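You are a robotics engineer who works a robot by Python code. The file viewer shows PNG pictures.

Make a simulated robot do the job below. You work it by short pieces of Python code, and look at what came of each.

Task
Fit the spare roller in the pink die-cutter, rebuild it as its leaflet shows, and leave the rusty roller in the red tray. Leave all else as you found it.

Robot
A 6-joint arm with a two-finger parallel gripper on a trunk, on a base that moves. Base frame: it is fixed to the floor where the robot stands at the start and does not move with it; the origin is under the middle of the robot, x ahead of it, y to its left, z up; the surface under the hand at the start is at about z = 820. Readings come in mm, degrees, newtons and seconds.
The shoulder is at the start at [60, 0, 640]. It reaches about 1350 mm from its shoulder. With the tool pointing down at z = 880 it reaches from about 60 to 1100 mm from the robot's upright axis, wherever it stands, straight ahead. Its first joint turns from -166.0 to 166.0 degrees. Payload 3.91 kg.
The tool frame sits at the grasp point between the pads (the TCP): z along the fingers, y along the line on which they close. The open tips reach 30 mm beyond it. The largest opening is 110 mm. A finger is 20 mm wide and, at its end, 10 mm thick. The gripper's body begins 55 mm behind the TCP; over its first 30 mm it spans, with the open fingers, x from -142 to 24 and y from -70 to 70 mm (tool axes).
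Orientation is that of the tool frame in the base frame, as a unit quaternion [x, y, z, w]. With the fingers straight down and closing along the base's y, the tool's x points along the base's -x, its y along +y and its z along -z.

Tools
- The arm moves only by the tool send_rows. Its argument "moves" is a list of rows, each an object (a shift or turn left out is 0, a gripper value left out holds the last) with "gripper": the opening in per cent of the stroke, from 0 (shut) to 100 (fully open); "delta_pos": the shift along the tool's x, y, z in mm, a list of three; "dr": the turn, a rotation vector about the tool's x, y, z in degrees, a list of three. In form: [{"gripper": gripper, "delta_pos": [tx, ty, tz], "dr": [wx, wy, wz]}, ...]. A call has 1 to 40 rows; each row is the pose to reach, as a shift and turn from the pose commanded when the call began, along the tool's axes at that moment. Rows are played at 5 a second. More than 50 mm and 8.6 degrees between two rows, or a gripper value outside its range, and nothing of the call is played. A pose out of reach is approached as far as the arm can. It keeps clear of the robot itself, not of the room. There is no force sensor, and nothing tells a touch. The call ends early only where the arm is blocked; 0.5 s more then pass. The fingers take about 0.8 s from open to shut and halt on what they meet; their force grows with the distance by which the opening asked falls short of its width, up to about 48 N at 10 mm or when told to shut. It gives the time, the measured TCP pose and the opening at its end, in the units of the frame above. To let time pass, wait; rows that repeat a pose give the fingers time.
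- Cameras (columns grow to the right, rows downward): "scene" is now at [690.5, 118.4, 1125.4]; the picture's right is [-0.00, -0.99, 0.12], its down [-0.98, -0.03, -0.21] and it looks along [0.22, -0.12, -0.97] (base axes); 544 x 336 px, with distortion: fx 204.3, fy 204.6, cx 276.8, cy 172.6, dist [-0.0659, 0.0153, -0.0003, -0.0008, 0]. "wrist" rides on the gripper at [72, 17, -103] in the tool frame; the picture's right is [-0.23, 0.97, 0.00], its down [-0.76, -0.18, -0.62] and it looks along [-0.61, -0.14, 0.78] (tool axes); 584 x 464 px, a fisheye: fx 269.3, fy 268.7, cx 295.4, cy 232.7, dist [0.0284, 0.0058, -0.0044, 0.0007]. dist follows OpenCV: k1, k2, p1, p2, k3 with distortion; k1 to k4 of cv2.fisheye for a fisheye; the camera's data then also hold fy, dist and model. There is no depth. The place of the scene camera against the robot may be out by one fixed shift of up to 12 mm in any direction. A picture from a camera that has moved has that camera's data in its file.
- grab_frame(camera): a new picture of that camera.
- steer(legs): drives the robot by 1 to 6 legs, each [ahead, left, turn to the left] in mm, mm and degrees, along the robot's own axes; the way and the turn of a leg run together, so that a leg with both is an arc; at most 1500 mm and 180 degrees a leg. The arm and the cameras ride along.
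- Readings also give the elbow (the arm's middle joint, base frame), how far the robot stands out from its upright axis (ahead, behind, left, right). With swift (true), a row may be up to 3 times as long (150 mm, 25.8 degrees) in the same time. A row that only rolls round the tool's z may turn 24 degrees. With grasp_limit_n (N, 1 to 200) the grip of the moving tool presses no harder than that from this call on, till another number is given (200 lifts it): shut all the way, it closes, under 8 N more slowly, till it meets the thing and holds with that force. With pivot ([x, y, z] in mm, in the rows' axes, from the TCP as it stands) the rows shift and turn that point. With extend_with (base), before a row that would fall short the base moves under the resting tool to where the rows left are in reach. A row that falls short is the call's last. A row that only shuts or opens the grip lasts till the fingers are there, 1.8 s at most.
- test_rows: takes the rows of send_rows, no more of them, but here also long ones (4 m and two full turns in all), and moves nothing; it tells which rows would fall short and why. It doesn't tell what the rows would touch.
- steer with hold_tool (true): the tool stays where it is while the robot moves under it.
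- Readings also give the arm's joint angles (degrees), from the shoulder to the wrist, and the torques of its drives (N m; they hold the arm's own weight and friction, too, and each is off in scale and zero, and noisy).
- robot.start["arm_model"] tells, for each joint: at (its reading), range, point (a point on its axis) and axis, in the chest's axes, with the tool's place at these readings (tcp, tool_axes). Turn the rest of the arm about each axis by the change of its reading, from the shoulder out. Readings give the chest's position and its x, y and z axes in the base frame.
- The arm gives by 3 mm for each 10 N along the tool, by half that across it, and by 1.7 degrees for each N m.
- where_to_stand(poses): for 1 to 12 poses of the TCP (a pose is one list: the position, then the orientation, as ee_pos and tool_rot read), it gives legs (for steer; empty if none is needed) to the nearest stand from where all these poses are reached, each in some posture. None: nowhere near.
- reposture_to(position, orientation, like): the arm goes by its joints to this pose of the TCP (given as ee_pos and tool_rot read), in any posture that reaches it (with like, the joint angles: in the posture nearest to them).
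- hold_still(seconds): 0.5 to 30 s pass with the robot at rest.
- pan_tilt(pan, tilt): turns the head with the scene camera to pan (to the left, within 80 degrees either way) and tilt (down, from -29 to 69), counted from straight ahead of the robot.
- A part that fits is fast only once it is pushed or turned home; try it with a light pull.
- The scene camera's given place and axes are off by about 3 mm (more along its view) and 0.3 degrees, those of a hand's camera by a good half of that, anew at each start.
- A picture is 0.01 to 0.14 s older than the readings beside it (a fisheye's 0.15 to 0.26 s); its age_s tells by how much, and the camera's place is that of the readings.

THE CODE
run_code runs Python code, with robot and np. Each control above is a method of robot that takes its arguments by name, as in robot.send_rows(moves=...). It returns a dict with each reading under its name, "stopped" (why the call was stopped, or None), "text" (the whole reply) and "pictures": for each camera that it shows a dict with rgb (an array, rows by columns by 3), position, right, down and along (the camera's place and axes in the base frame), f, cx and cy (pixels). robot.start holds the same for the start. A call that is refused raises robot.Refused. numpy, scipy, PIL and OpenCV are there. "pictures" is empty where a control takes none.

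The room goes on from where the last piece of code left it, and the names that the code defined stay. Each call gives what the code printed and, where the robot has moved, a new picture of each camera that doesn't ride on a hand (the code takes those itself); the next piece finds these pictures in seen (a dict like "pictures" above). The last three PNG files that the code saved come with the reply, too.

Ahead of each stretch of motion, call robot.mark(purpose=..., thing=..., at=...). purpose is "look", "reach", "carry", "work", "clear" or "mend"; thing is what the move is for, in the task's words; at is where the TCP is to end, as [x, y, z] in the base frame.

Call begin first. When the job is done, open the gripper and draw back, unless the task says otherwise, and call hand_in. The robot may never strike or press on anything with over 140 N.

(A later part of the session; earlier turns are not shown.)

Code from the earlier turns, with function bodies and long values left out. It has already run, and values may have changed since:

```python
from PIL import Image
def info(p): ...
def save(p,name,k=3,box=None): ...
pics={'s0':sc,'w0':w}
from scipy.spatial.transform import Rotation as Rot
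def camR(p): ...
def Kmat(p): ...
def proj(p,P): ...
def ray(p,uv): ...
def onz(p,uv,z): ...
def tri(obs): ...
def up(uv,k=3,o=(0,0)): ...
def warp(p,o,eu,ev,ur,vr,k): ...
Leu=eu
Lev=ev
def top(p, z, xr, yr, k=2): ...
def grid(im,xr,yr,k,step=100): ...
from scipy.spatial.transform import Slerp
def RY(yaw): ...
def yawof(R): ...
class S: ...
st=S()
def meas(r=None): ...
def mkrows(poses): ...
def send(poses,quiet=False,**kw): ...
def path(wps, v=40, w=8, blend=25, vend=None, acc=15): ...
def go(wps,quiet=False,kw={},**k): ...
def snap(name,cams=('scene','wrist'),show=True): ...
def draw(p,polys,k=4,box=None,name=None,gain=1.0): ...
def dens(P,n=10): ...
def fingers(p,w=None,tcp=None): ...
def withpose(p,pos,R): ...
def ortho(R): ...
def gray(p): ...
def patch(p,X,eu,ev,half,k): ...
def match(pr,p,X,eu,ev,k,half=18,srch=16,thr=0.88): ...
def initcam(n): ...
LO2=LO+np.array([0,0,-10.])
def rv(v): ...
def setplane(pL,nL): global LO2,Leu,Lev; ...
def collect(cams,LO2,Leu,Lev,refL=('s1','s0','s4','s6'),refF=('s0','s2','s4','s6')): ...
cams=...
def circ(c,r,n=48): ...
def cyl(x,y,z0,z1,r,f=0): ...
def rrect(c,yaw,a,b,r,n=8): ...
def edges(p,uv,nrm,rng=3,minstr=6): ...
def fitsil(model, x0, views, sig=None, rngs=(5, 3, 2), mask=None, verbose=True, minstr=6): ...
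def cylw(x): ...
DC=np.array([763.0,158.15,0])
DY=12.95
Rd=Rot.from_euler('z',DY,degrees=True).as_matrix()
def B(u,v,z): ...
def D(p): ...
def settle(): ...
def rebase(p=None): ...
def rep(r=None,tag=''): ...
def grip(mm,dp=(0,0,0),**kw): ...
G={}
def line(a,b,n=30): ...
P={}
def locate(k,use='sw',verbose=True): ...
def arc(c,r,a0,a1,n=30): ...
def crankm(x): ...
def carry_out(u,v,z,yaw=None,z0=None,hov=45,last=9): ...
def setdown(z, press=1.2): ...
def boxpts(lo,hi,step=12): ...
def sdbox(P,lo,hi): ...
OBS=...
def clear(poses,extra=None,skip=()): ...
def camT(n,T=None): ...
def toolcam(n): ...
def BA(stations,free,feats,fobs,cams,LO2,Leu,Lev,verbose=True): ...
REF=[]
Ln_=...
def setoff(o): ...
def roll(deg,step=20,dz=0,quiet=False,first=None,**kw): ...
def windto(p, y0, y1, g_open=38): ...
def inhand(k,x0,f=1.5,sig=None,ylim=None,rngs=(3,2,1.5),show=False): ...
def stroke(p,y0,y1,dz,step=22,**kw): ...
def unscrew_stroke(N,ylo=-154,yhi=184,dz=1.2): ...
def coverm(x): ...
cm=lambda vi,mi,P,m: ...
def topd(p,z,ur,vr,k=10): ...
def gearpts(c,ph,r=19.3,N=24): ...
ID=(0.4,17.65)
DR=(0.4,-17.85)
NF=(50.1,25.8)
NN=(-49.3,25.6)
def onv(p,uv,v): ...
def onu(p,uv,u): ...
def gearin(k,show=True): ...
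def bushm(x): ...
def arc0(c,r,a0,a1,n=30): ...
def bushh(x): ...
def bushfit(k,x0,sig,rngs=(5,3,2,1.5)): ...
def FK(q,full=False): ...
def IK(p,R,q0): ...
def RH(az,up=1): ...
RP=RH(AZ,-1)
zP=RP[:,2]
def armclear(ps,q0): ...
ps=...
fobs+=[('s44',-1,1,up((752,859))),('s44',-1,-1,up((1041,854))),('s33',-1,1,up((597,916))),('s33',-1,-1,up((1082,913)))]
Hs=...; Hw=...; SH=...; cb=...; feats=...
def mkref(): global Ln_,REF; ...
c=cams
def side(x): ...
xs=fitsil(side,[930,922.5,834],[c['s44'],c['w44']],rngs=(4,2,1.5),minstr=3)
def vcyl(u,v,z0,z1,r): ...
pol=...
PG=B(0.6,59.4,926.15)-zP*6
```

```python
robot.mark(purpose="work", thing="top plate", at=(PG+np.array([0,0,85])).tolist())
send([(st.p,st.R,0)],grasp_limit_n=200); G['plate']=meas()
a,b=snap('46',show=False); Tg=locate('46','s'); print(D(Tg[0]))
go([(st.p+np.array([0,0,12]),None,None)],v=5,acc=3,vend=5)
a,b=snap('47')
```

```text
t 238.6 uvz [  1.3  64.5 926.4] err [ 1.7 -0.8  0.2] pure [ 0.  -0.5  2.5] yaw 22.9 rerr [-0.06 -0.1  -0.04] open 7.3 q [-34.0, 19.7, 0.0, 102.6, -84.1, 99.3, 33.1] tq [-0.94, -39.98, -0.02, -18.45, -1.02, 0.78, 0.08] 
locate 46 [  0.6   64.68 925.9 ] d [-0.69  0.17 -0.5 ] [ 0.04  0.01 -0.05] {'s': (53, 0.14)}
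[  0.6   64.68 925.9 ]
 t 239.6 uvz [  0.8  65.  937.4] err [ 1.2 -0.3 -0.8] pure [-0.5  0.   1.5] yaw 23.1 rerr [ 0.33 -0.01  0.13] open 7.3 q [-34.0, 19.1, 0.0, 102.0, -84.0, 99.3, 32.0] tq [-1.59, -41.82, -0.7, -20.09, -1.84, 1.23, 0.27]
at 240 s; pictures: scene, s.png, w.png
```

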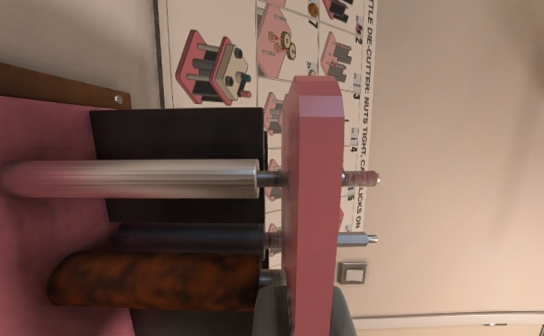

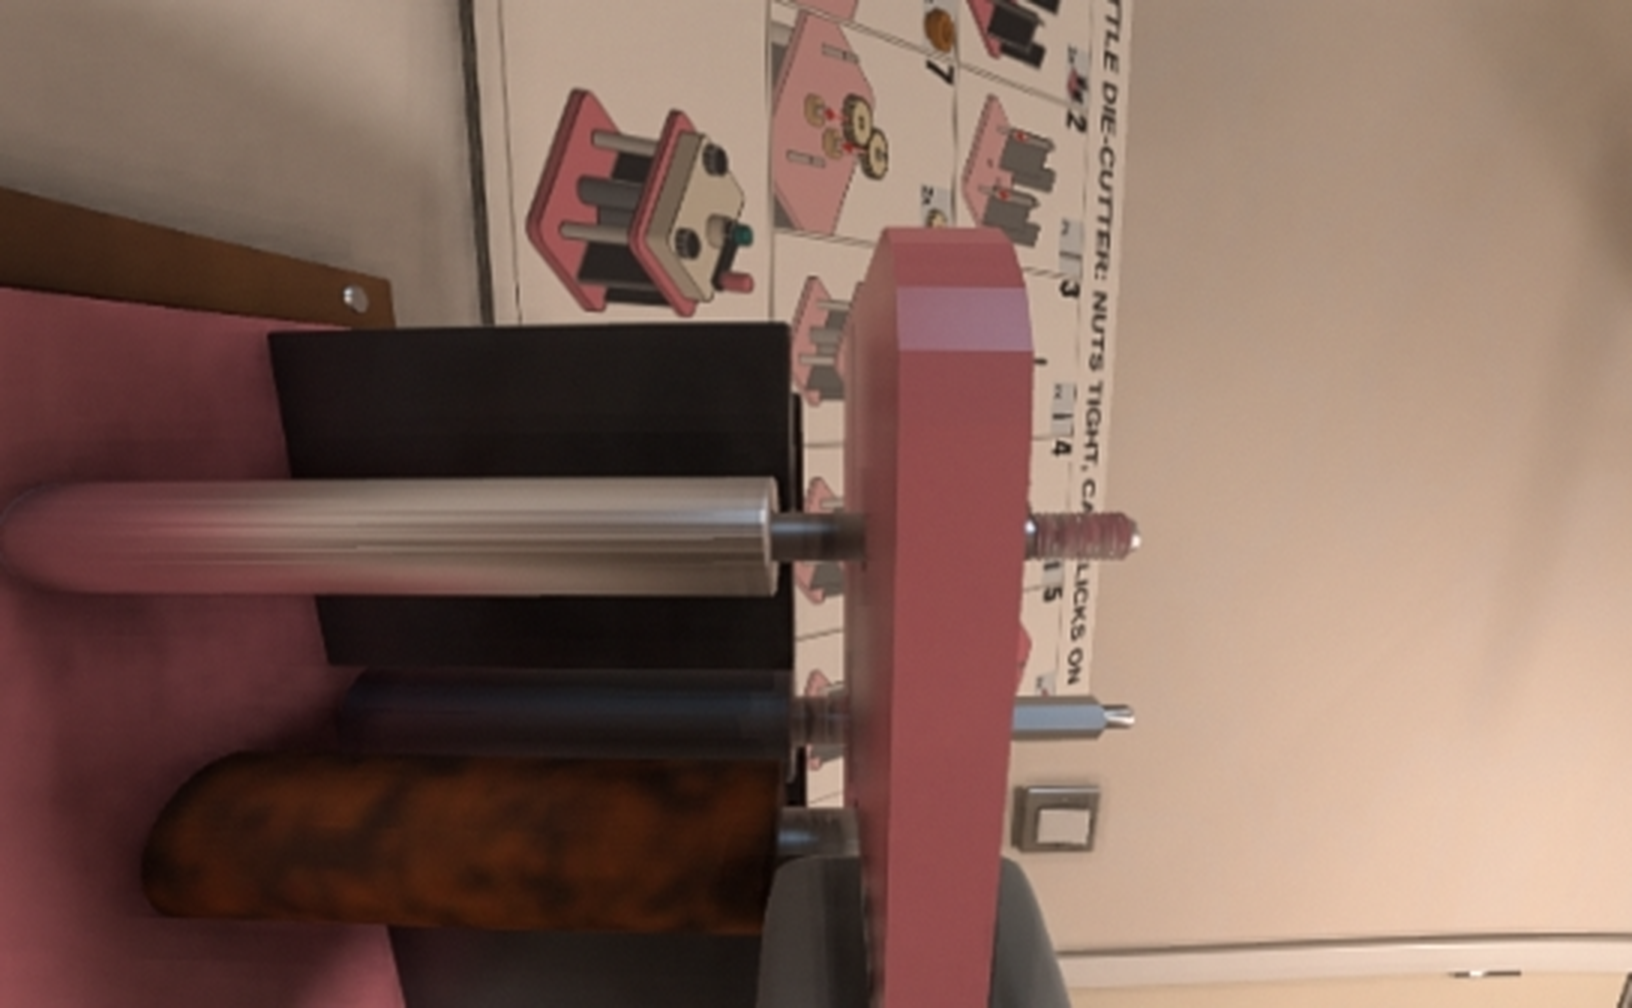

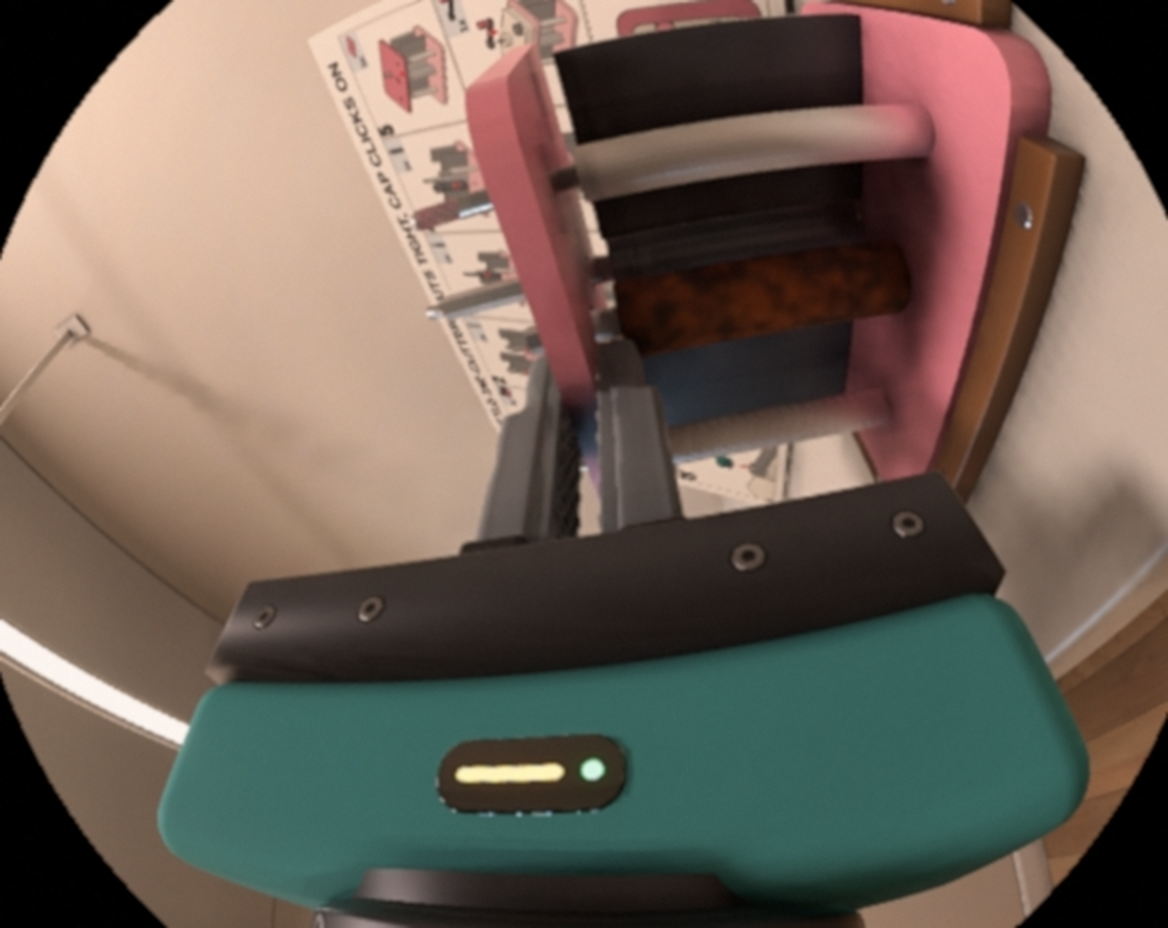

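```python
go([(st.p+np.array([0,0,78]),None,None)],v=10,acc=4,vend=10)
a,b=snap('48')
```

```text
t 241.9 uvz [  -0.9   65.7 1015.2] err [-0.5  0.4 -0.9] pure [-2.2  0.7  1.3] yaw 22.9 rerr [ 0.3   0.14 -0.03] open 7.3 q [-34.1, 16.2, 0.0, 97.5, -85.3, 100.1, 24.4] tq [-1.76, -40.44, -0.24, -20.39, -1.97, 0.74, 0.15]
at 242 s; pictures: scene, s.png, w.png
```

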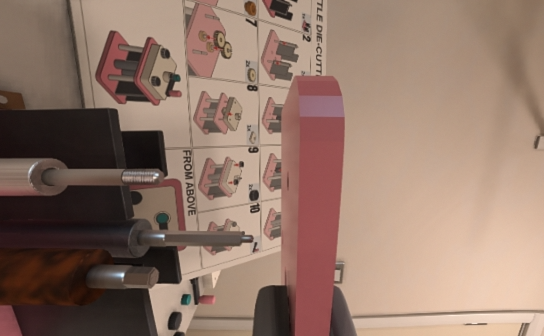

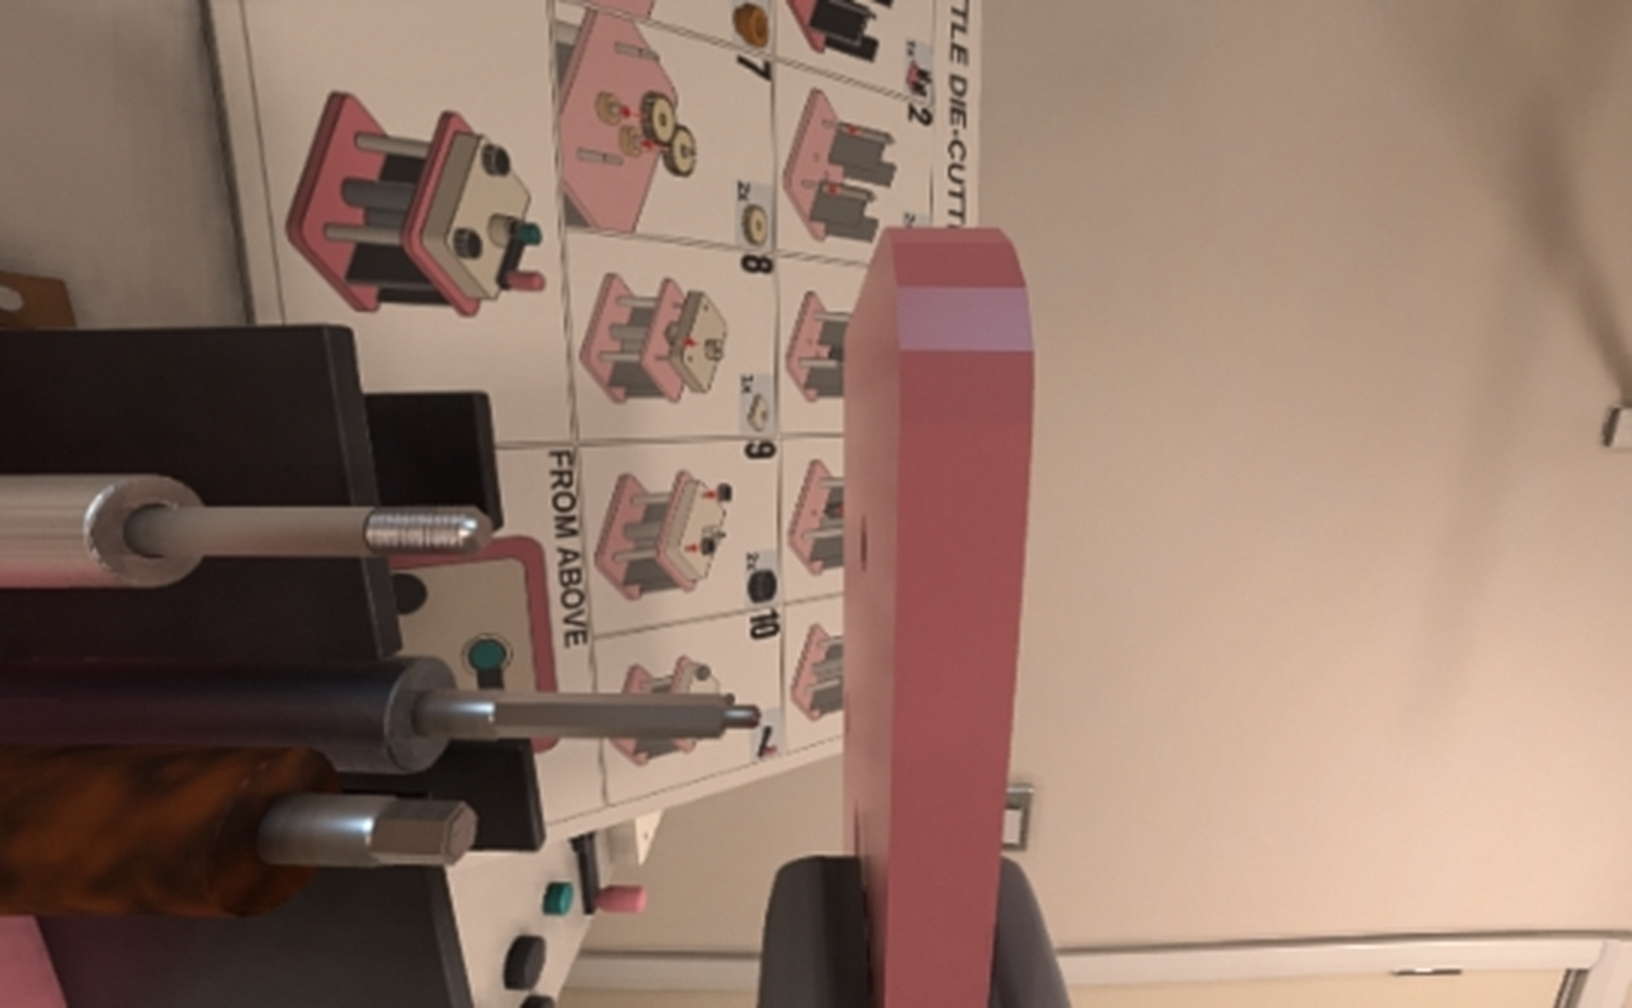

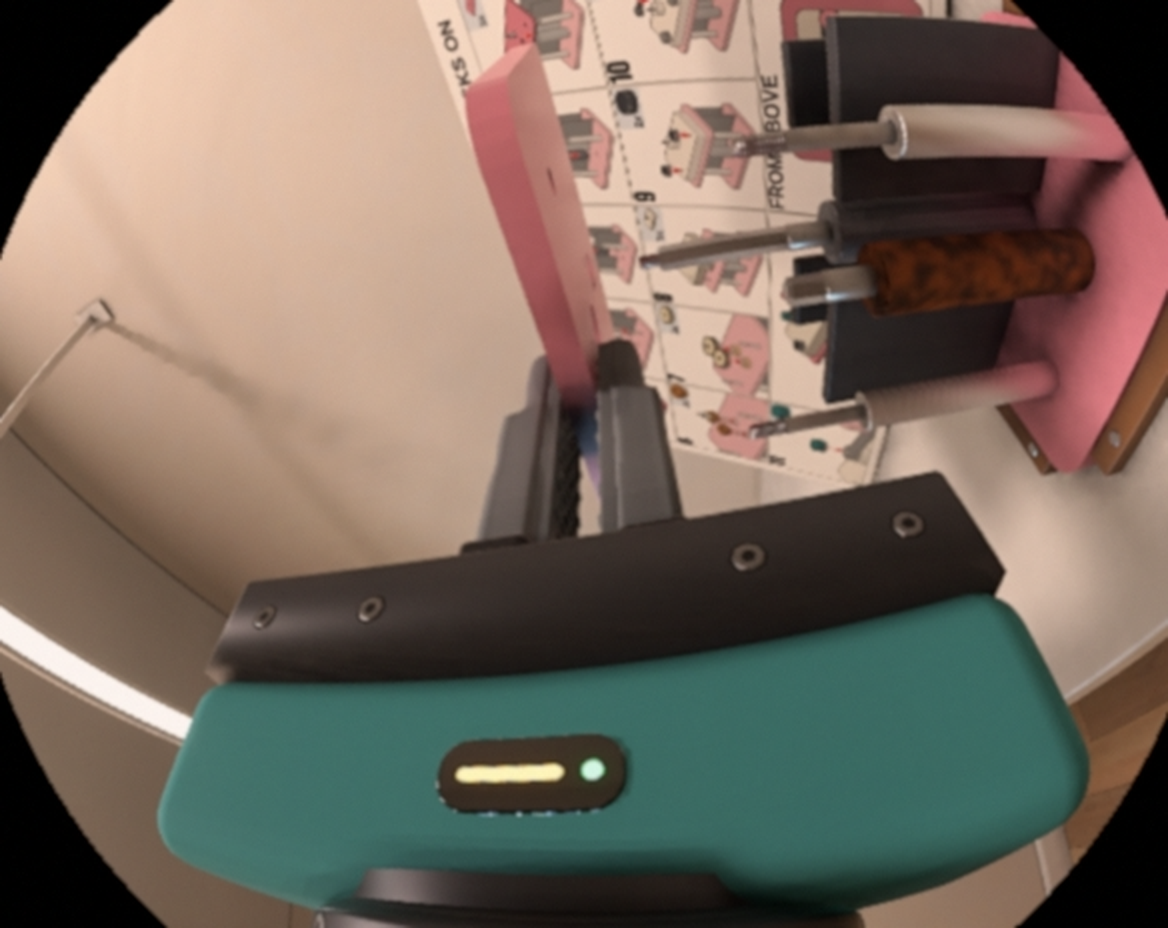

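```python
for n in ('s36','s41','s34','s39','s43','s38'): cams[n]=camT(n)
Ve=[cams[n] for n in('s36','s41','s34','s39','s43','s38','s6','s0')]
xe=fitsil(lambda x:[(line(B(100,x[0],820.3),B(280,x[1],820.3)),'curve')],[129.5,129.5],Ve,rngs=(3,2,1.5))
# plate in the hand: tool-frame model
def tcam(n):
    t,R=pics[n]['tcp']; H=Hw if n[0]=='w' else Hs
    return withpose(pics[n],H[0]+(R.T@SH if n[0]=='s' else 0),H[1])
PL0=(RP.T@(B(0.6,-0.3,926.15)-PG),RP.T@Rd)   # nominal plate frame (u,v,z) in the tool frame
def platem(x):
    t=PL0[0]+PL0[1]@x[:3]; Rr=PL0[1]@rv(x[3:6]); f=lambda P:t+P@Rr.T
    o=rrect((0,0,0),0,159.3,119.7,14.2,n=5)
    cl=np.vstack([o+[0,0,4.05],o-[0,0,4.05]])
    return [(f(cl),'hull'),(f(line((-62,59.85,-4.05),(62,59.85,-4.05))),'curve'),(f(circ((49.65,26.1,-4.05),3.3)),'curve'),(f(circ((-49.65,26.1,-4.05),3.3)),'curve')]
def platefit(k,x0=np.zeros(6),rngs=(4,3,2,1.5)):
    tv=[tcam('s'+k),tcam('w'+k)]
    def mk(vi,mi,P,m):
        if mi==(3 if vi==0 else 2): return np.zeros(len(P),bool)
        return (m[:,1]<278) if vi==0 else (m[:,1]<165)
    x=fitsil(platem,x0,tv,sig=[3,3,2,2,2,2],rngs=rngs,mask=mk,minstr=3)
    t=PL0[0]+PL0[1]@x[:3]; Rr=PL0[1]@rv(x[3:6]); o=rrect((0,0,0),0,159.3,119.7,14.2,n=5)
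    pol=[t+(o+[0,0,4.05])@Rr.T,t+(o-[0,0,4.05])@Rr.T]+[m[0] for m in platem(x)[2:]]
    a=draw(tv[0],pol,4,(250,50,370,336),gain=1.3); b=draw(tv[1],pol,5.2,(210,0,330,220),gain=1.3); Image.fromarray(np.hstack([a,b])).save('a.png')
    return x
xp46=platefit('46'); xp48=platefit('48',xp46); print(D(pics['s46']['tcp'][0]))
```

```text
[128.32 128.72] [(79, 0.65), (77, 0.08), (41, 1.16), 0, (84, 0.16), 0, (30, 0.41), (49, 0.12)]
[-0.36 -0.34  1.36 -1.08  0.05  0.99] [(179, 0.31), (58, 0.14), (15, 0.41), 0, (96, 0.24), (42, 0.29), 0, (12, 0.44)]
[-1.03  0.41  0.16  0.   -0.15  0.16] [(223, 0.19), (59, 0.14), (10, 0.41), 0, (152, 0.18), (41, 0.12), 0, (7, 0.53)]
[  1.29  64.5  926.4 ]
at 242 s; pictures: a.png
```

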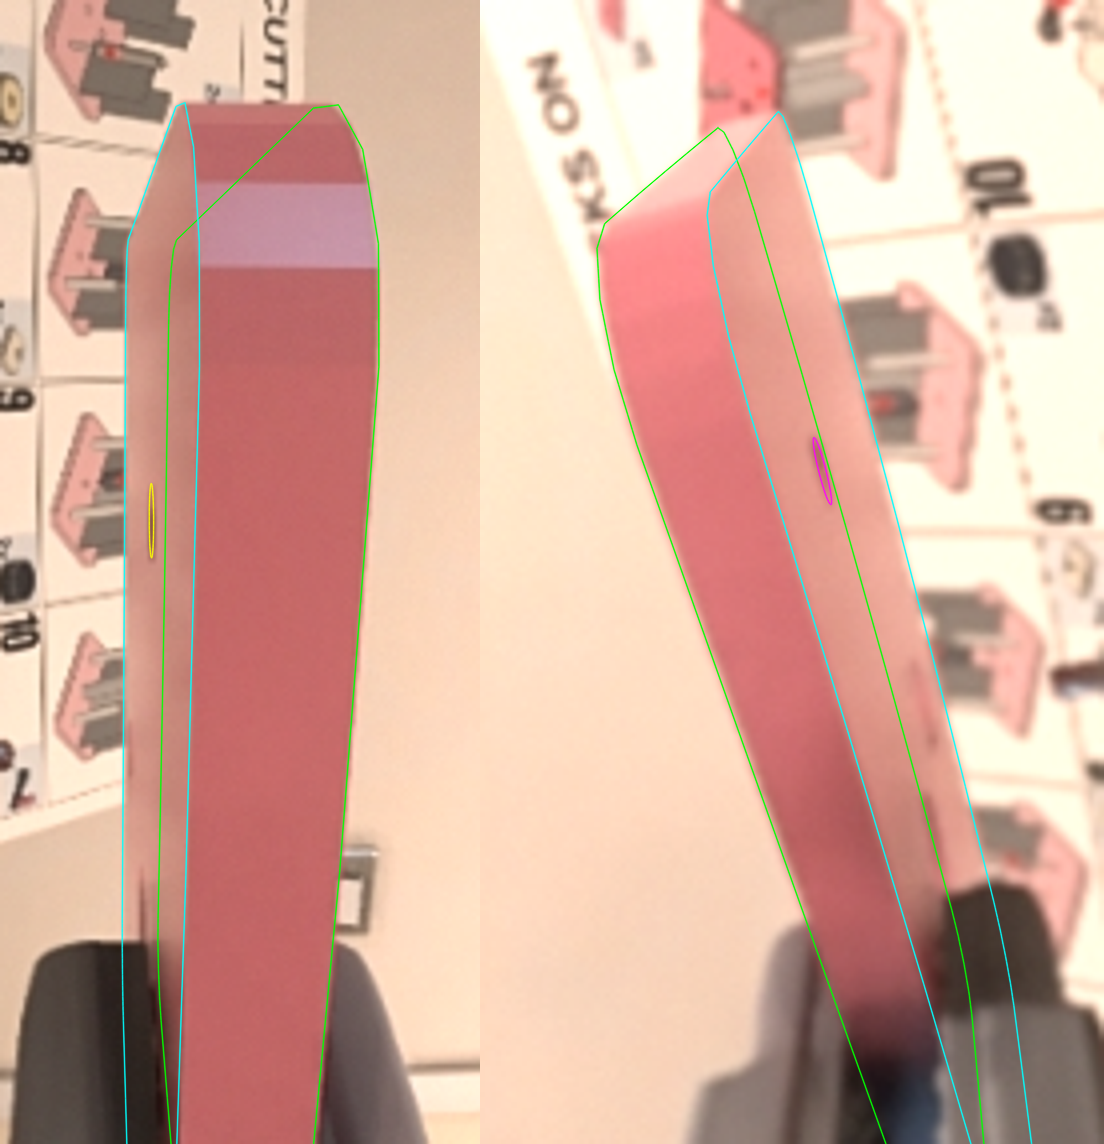

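```python
OBS['dc']=((-92,-72,820),(92,72,834)); OBS['guides']=((-72,-56,820),(72,33,922))
heldP=PL0[0]+boxpts((-80,-60,-4),(80,60,4))@PL0[1].T
PT=B(190,166,824.4)
robot.mark(purpose="carry", thing="top plate", at=PT.tolist())
ps=path([(B(190,160,1010),RP,None),(B(190,166,900),RP,None),(B(190,166,836),RP,None)],v=35,blend=50,acc=10,vend=8)
print(len(ps),clear([(p,R,7) for p,R,g in ps],heldP),armclear(ps,st.r['joint angles']))
send(ps)
a,b=snap('49')
```

```text
15 [(('fing', 'table'), 5), (('held', 'table'), 11), (('held', 'shaft'), 16), (('held', 'dc'), 19), (('held', 'guides'), 40), (('fing', 'rodF'), 43)] ({}, array([-36.,  17.,   0.,  67., -87., 100.,  15.]), array([-34.,  43.,   0.,  96., -84., 102.,  27.]))
 t 245.2 uvz [188.7 167.2 834.8] err [-1.3  1.2 -1.2] pure [-3.   1.5  1. ] yaw 22.9 rerr [ 0.14  0.11 -0.03] open 7.3 q [-35.7, 42.3, 0.0, 74.5, -84.0, 101.3, 27.8] tq [-1.29, -61.52, -0.28, -20.86, -1.71, 1.02, 0.1]
at 245 s; pictures: scene, s.png, w.png
```

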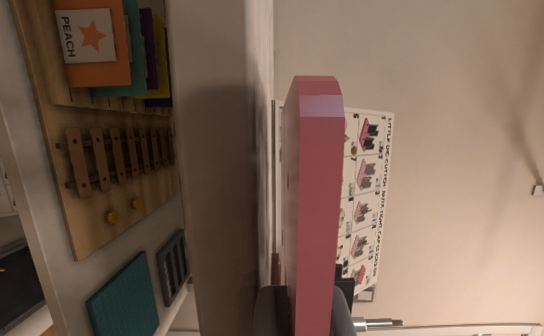

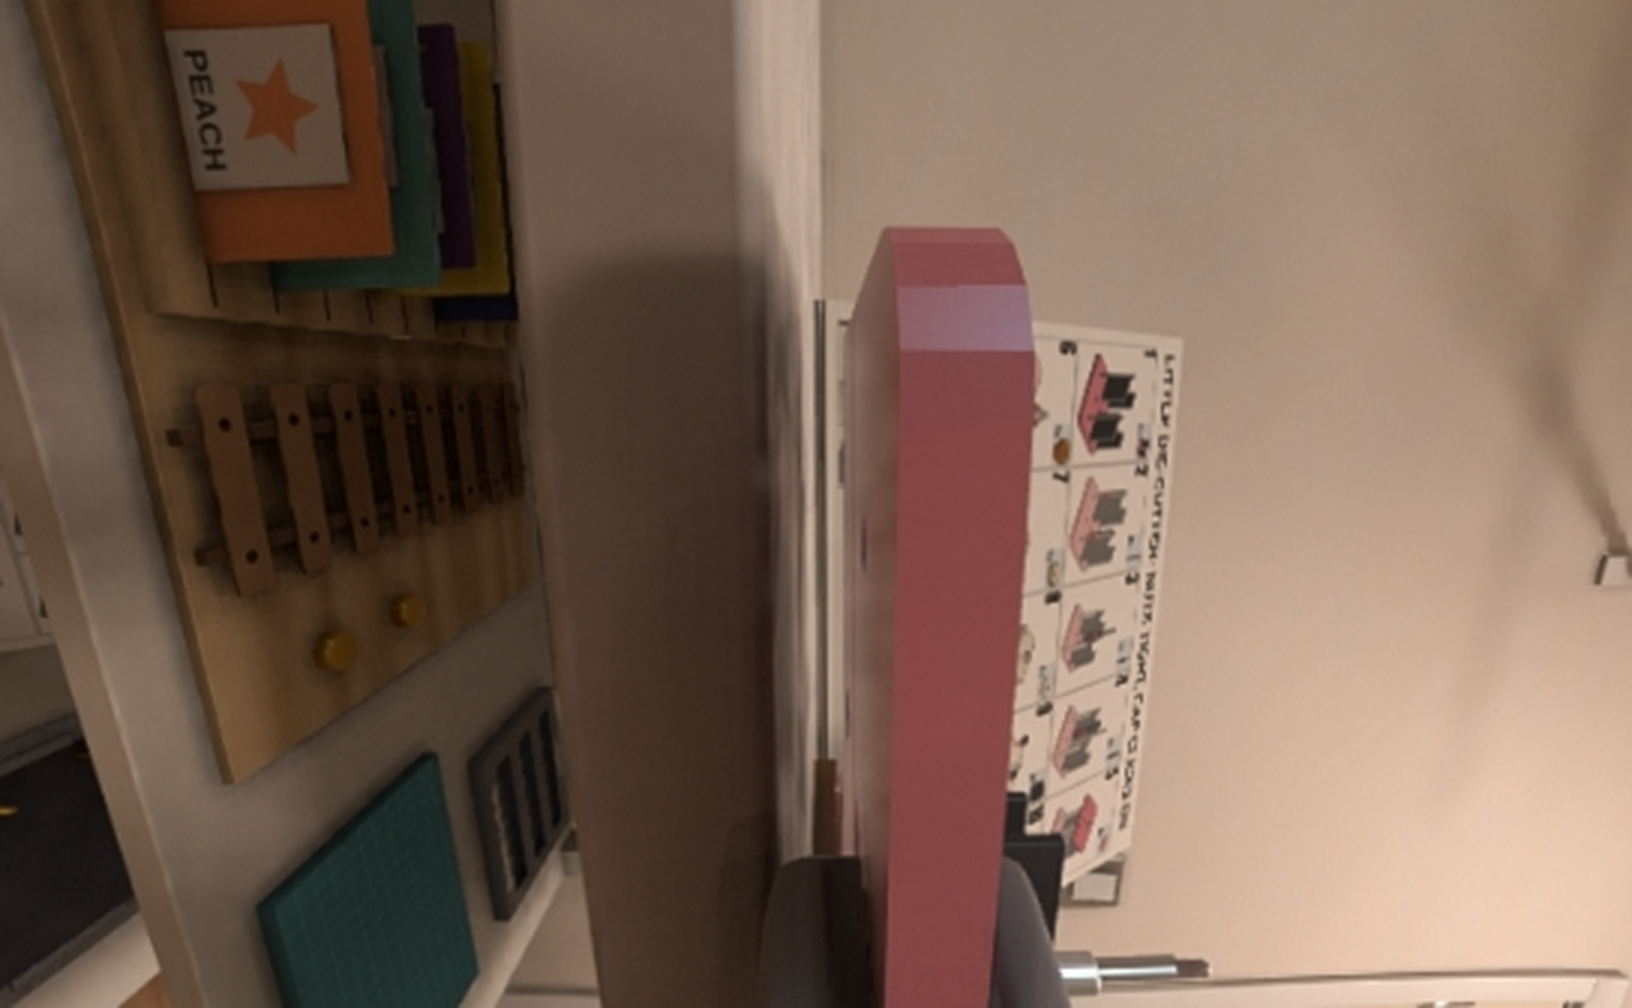

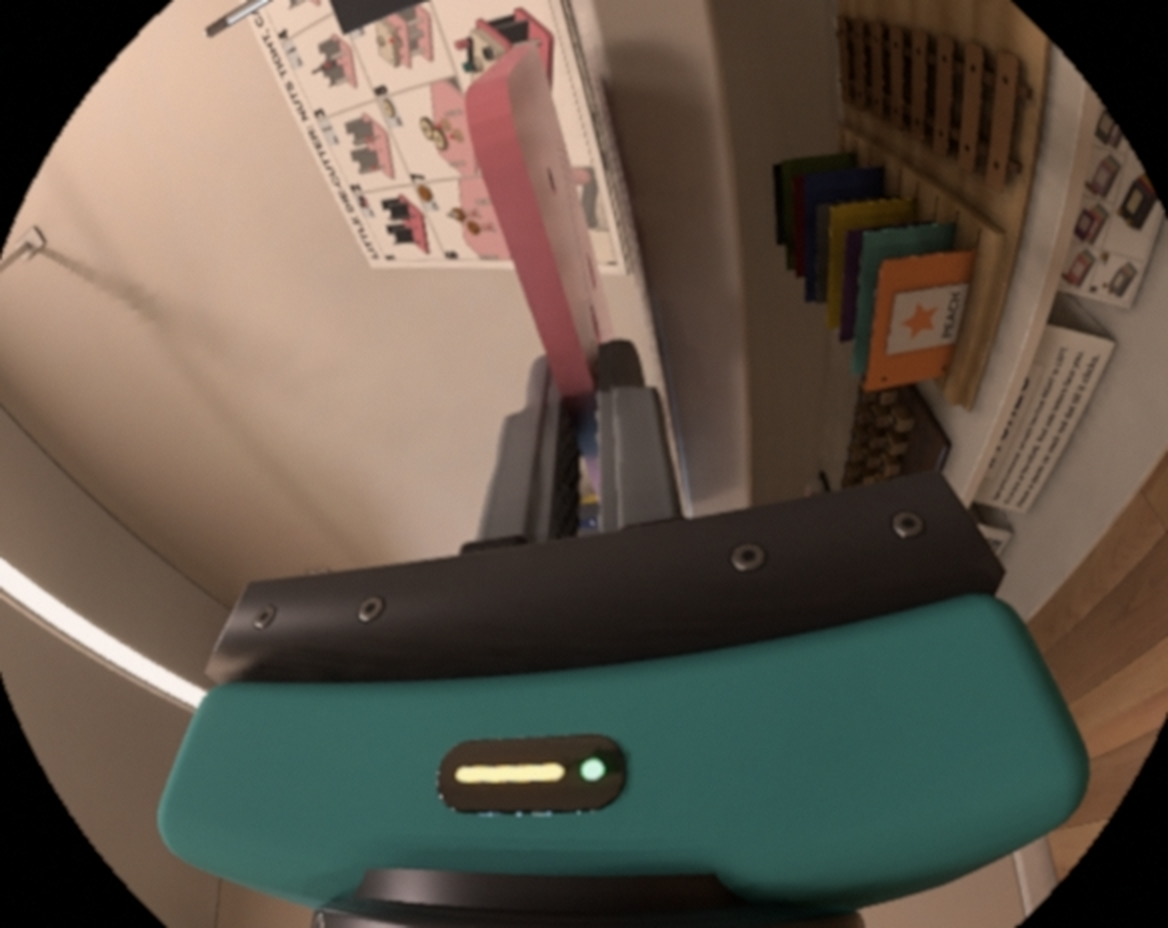

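```python
setdown(824.4,0.5)
a,b=snap('50',show=False); save(a,'s.png',3)
```

```text
t 246.1 uvz [189.8 166.2 825.2] err [-0.2  0.2  0.1] pure [-1.9  0.5  2.3] yaw 22.9 rerr [ 0.02 -0.08 -0.03] open 7.3 q [-35.6, 42.8, 0.0, 74.9, -84.0, 101.2, 28.6] tq [-1.49, -61.91, -0.28, -20.3, -1.52, 0.73, 0.08]
at 246 s; pictures: scene, s.png
```

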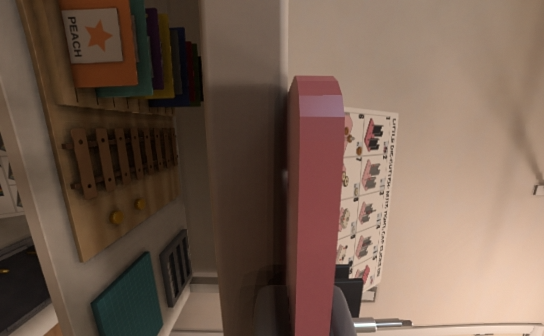

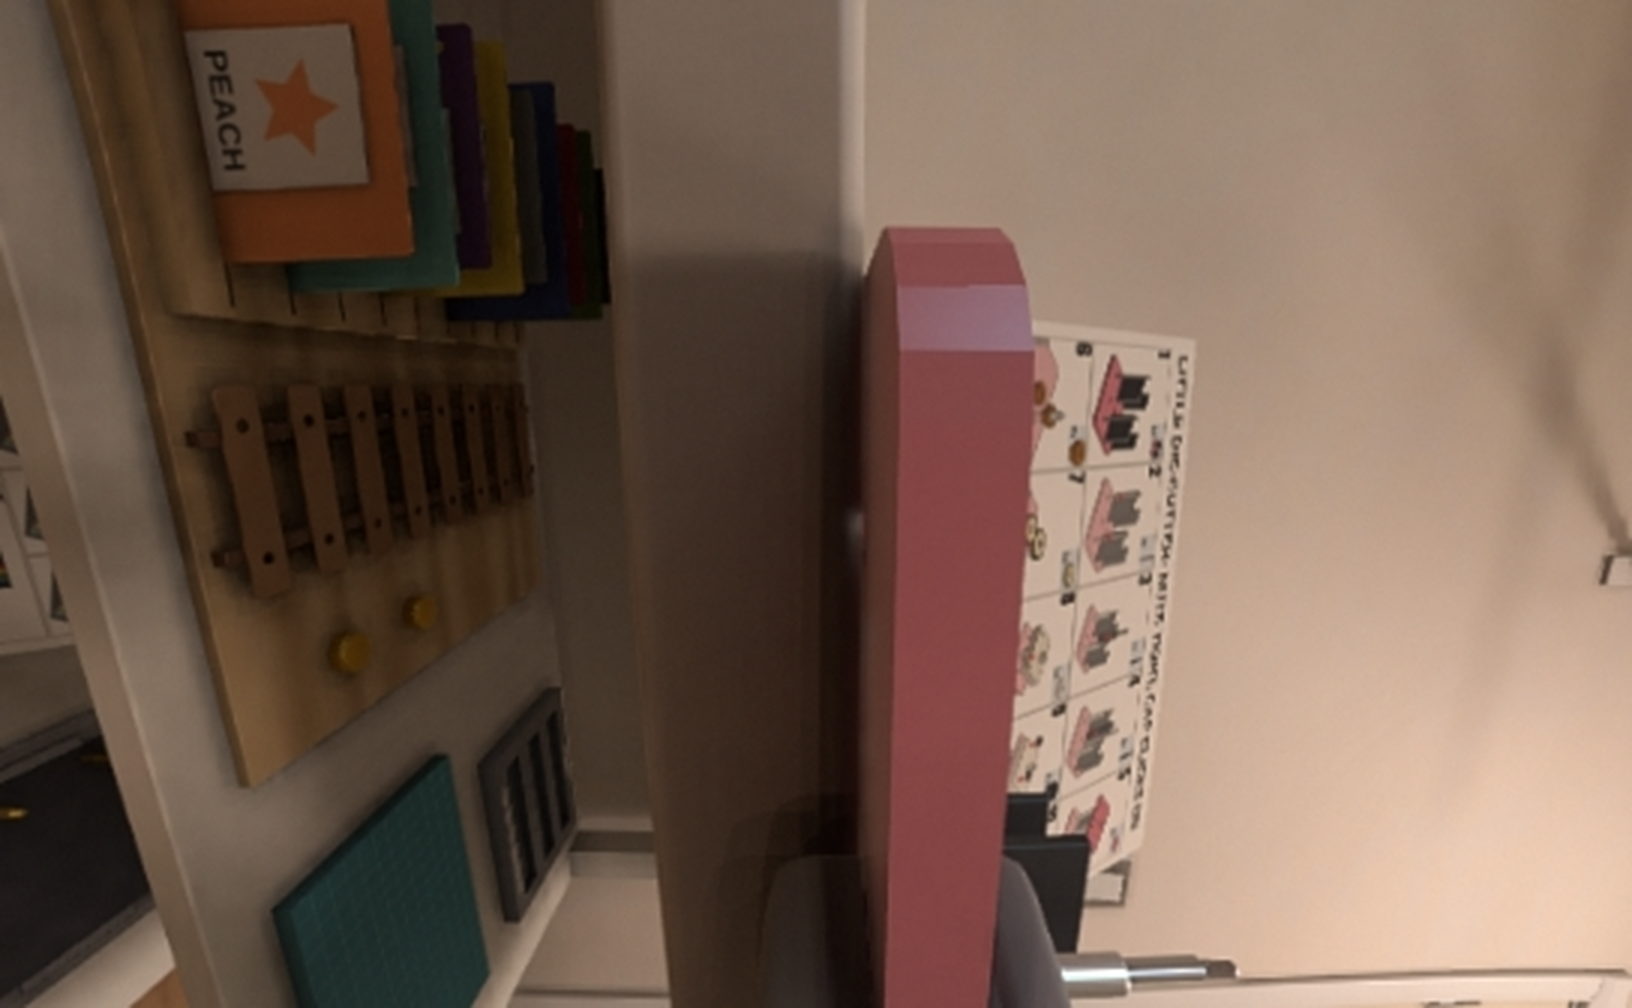

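```python
go([(st.p+np.array([0,0,-1.0]),None,None)],v=4,acc=4); P['plate']=meas()
robot.mark(purpose="clear", thing="top plate", at=(st.p-zP*55).tolist())
grip(26)
a,b=snap('51',show=False); save(a,'s.png',3)
locate('48','s'); q=cams['s48']
print('guide top front',[ (np.round(Rd.T@(onz(q,up(uv),922)-DC),1)) for uv in [(322,327),(372,652),(352,327),(400,652)]])
q=cams['s44']; print('guide foot',[D(onz(q,up(uv),833)) for uv in [(490,306),(511,535),(531,686),(546,798)]])
HAND={'body':boxpts((-26,-72,-200),(26,72,-55)),'head':np.vstack([boxpts((-90,-40,-75),(-50,40,-20)),boxpts((-112,-40,-160),(-50,40,-65))]),'cam':boxpts((24,-8,-135),(95,42,-85))}
def tiltR(yaw,t):  # top-down at yaw, the hand leaning by t toward its head side
    return RY(yaw)@rv([0,t,0])
RG=tiltR(DY+90,58); print((Rd.T@RG).round(2)); RT=tiltR(DY,-32); print((Rd.T@RT).round(2), 'roller axis in tray',(Rd.T@RT@RG.T@np.array([0,0,1.])).round(2))
print('tray', [D(onz(cams['w3'],up(uv,2),z)) for z in (850,865) for uv in [(236,497),(296,457)]])
X=tri([(cams['w3'],up((236,497),2)),(camT('w4'),up((151,354),2))]); print(D(X[0]),X[1])
```

```text
t 246.6 uvz [190.2 166.8 824.7] err [0.2 0.8 0.6] pure [-1.5  1.1  2.8] yaw 22.9 rerr [ 0.02 -0.08 -0.03] open 7.3 q [-35.6, 42.7, 0.0, 75.0, -84.0, 101.2, 28.7] tq [-0.9, -59.48, -0.46, -19.79, -1.52, 0.68, 0.36] 
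 t 247.4 uvz [188.5 165.6 823.5] err [-1.5 -0.4 -0.6] pure [-3.2 -0.1  1.6] yaw 22.8 rerr [-0.08 -0.02 -0.12] open 25.4 q [-35.6, 42.8, 0.0, 74.9, -84.0, 101.3, 28.6] tq [-0.66, -60.74, -0.32, -19.66, -1.45, 0.64, 0.18] 
locate 48 [  -1.16   65.63 1015.3 ] d [-0.26 -0.09  0.1 ] [-0.   -0.03  0.  ] {'s': (144, 0.14)}
guide top front [array([ 76.9,  -6.3, 922. ]), array([ 18.7,  -5.4, 922. ]), array([ 77.4, -13.1, 922. ]), array([ 15.5, -12.5, 922. ])]
guide foot [array([ 77.63,  -8.76, 833.  ]), array([ 17.61,  -7.41, 833.  ]), array([-27.88,  -8.23, 833.  ]), array([-65.65,  -8.17, 833.  ])]
[[ 0.   -1.    0.  ]
 [-0.53 -0.   -0.85]
 [ 0.85  0.   -0.53]]
[[-0.85  0.    0.53]
 [ 0.    1.    0.  ]
 [-0.53  0.   -0.85]] roller axis in tray [-1.  0. -0.]
tray [array([-145.12, -406.85,  850.  ]), array([-149.21, -301.09,  850.  ]), array([-150.59, -386.9 ,  865.  ]), array([-154.51, -285.74,  865.  ])]
[-141.62 -419.99  840.4 ] [array([-0.1,  0. ]), array([ 0.1, -0. ])]
at 247 s; pictures: scene, s.png
```

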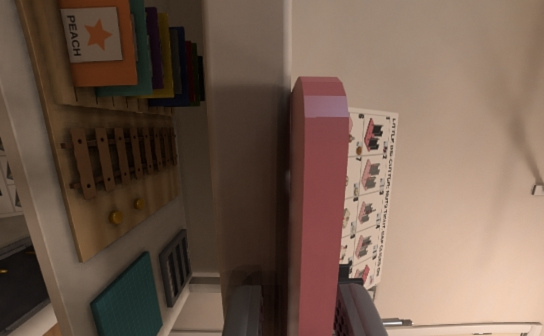

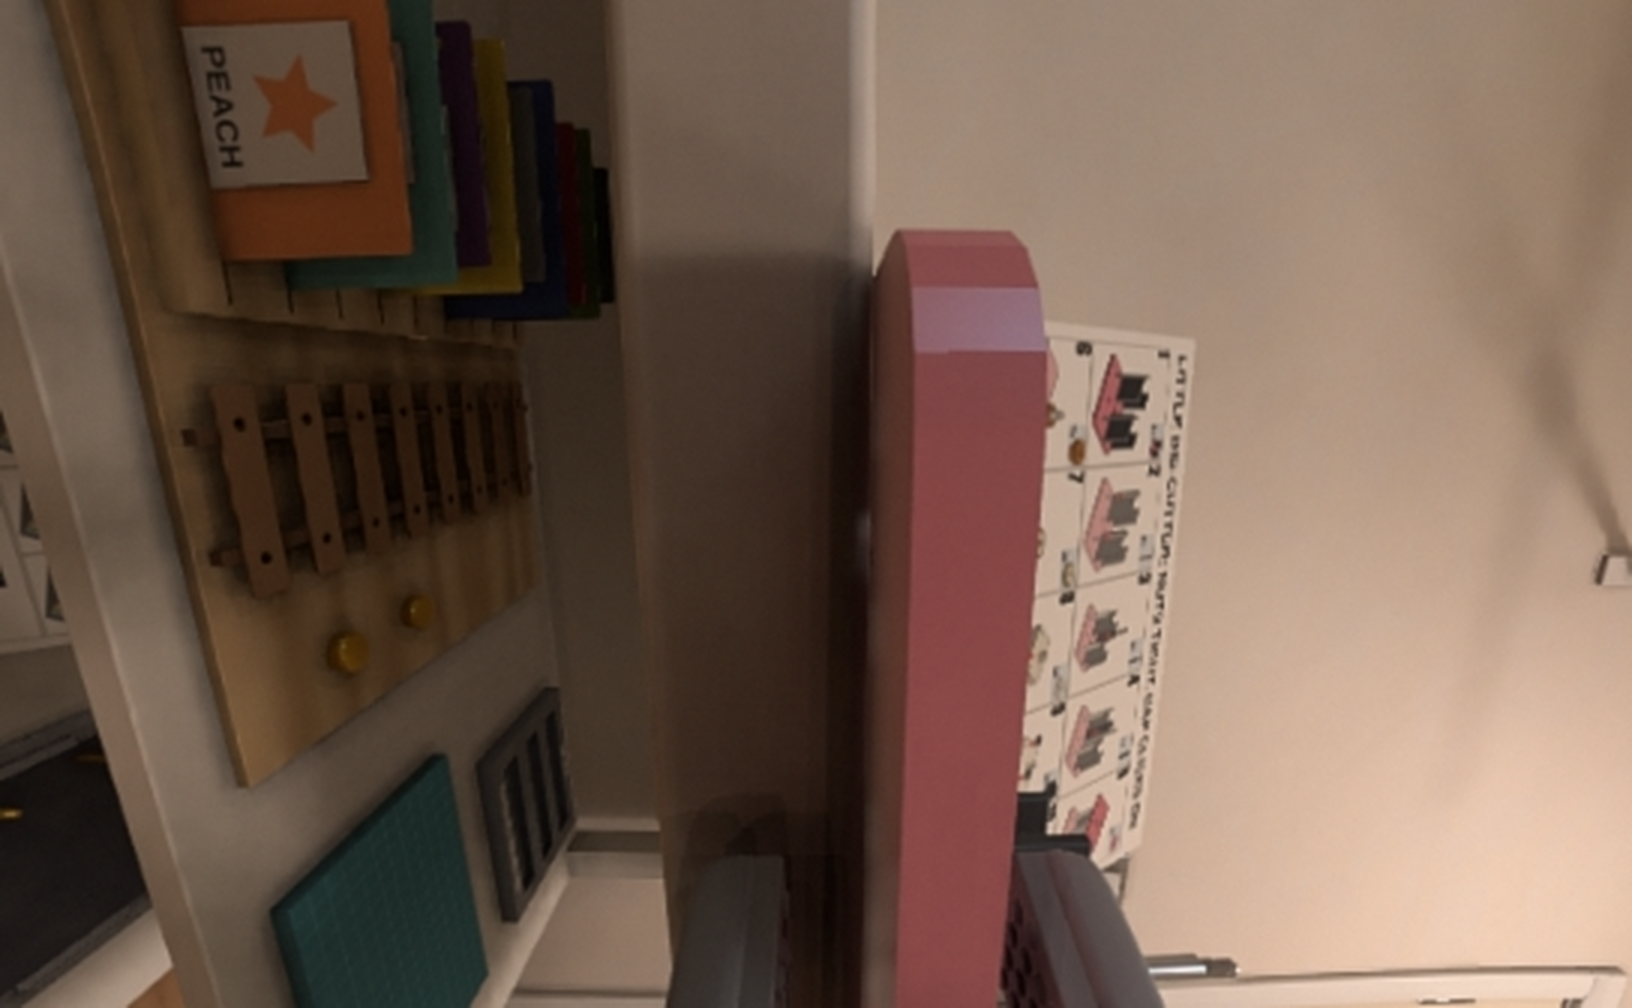

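```python
OBS['guides']=((-79,-56,820),(79,-6,922)); OBS['tubeF']=((43,19,820),(57,33,922)); OBS['tubeN']=((-57,19,820),(-42,33,922))
OBS['plate']=((110,41,820),(270,161,829)); OBS['cover']=((-331,-428,820),(-198,-333,865)); OBS['crank']=((-322,-296,820),(-240,-270,863))
zG=RG[:,2]; PR=B(*ID,902)-zG*22
p0=st.p.copy()
ps=path([(p0-zP*50,RP,26),(p0-zP*70+np.array([0,0,70])-Rd[:,0]*20,Slerp([0,1],Rot.from_matrix([RP,RG]))(0.15).as_matrix(),30),(PR-zG*110+Rd[:,0]*20+np.array([0,0,5]),RG,40),(PR-zG*55,RG,40)],v=40,w=8,blend=30,acc=10,vend=10)
print(len(ps),clear(ps),armclear(ps,st.r['joint angles']))
print(clear([(PR,RG,40/1.1)]))
print(robot.test_rows(moves=mkrows(ps+[(PR,RG,30)]))['text'])
```

```text
18 [(('fing', 'plate'), 8), (('fing', 'table'), 14), (('fing', 'tubeN'), 26), (('fing', 'tubeF'), 27), (('fing', 'rodF'), 29), (('fing', 'rodN'), 29)] ({}, array([-40.,  18.,   0.,  72., -84.,  95., -65.]), array([-32.,  44.,   0.,  91., -53., 104.,  28.]))
[(('fing', 'tubeN'), 4), (('fing', 'tubeF'), 5), (('fing', 'rodF'), 9), (('fing', 'rodN'), 9), (('fing', 'guides'), 12), (('fing', 'shaft'), 24)]
every row is in reach
at 247 s; pictures: scene
```

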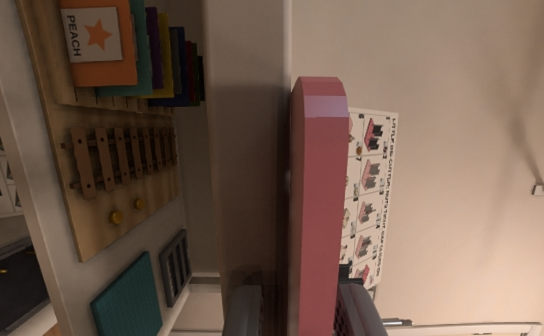

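```python
ps=path([(p0-zP*50,RP,26),(p0-zP*70+np.array([0,0,70])-Rd[:,0]*20,Slerp([0,1],Rot.from_matrix([RP,RG]))(0.15).as_matrix(),30),(PR-zG*110+Rd[:,0]*20+np.array([0,0,5]),RG,34),(PR-zG*50,RG,34)],v=40,w=8,blend=30,acc=10,vend=10)
send(ps[:3],True)
robot.mark(purpose="reach", thing="rusty roller", at=PR.tolist())
send(ps[3:])
a,b=snap('52')
```

```text
t 251.9 uvz [ -0.2  80.  939.2] err [-0.6  1.3 -1. ] pure [-2.3  1.6  1.2] yaw 102.9 rerr [-0.24  0.01 -0.16] open 33.4 q [-32.1, 18.0, 0.0, 91.4, -53.7, 95.0, -63.2] tq [-1.17, -40.19, -0.26, -20.62, -1.15, 0.45, -0.01]
at 252 s; pictures: scene, s.png, w.png
```

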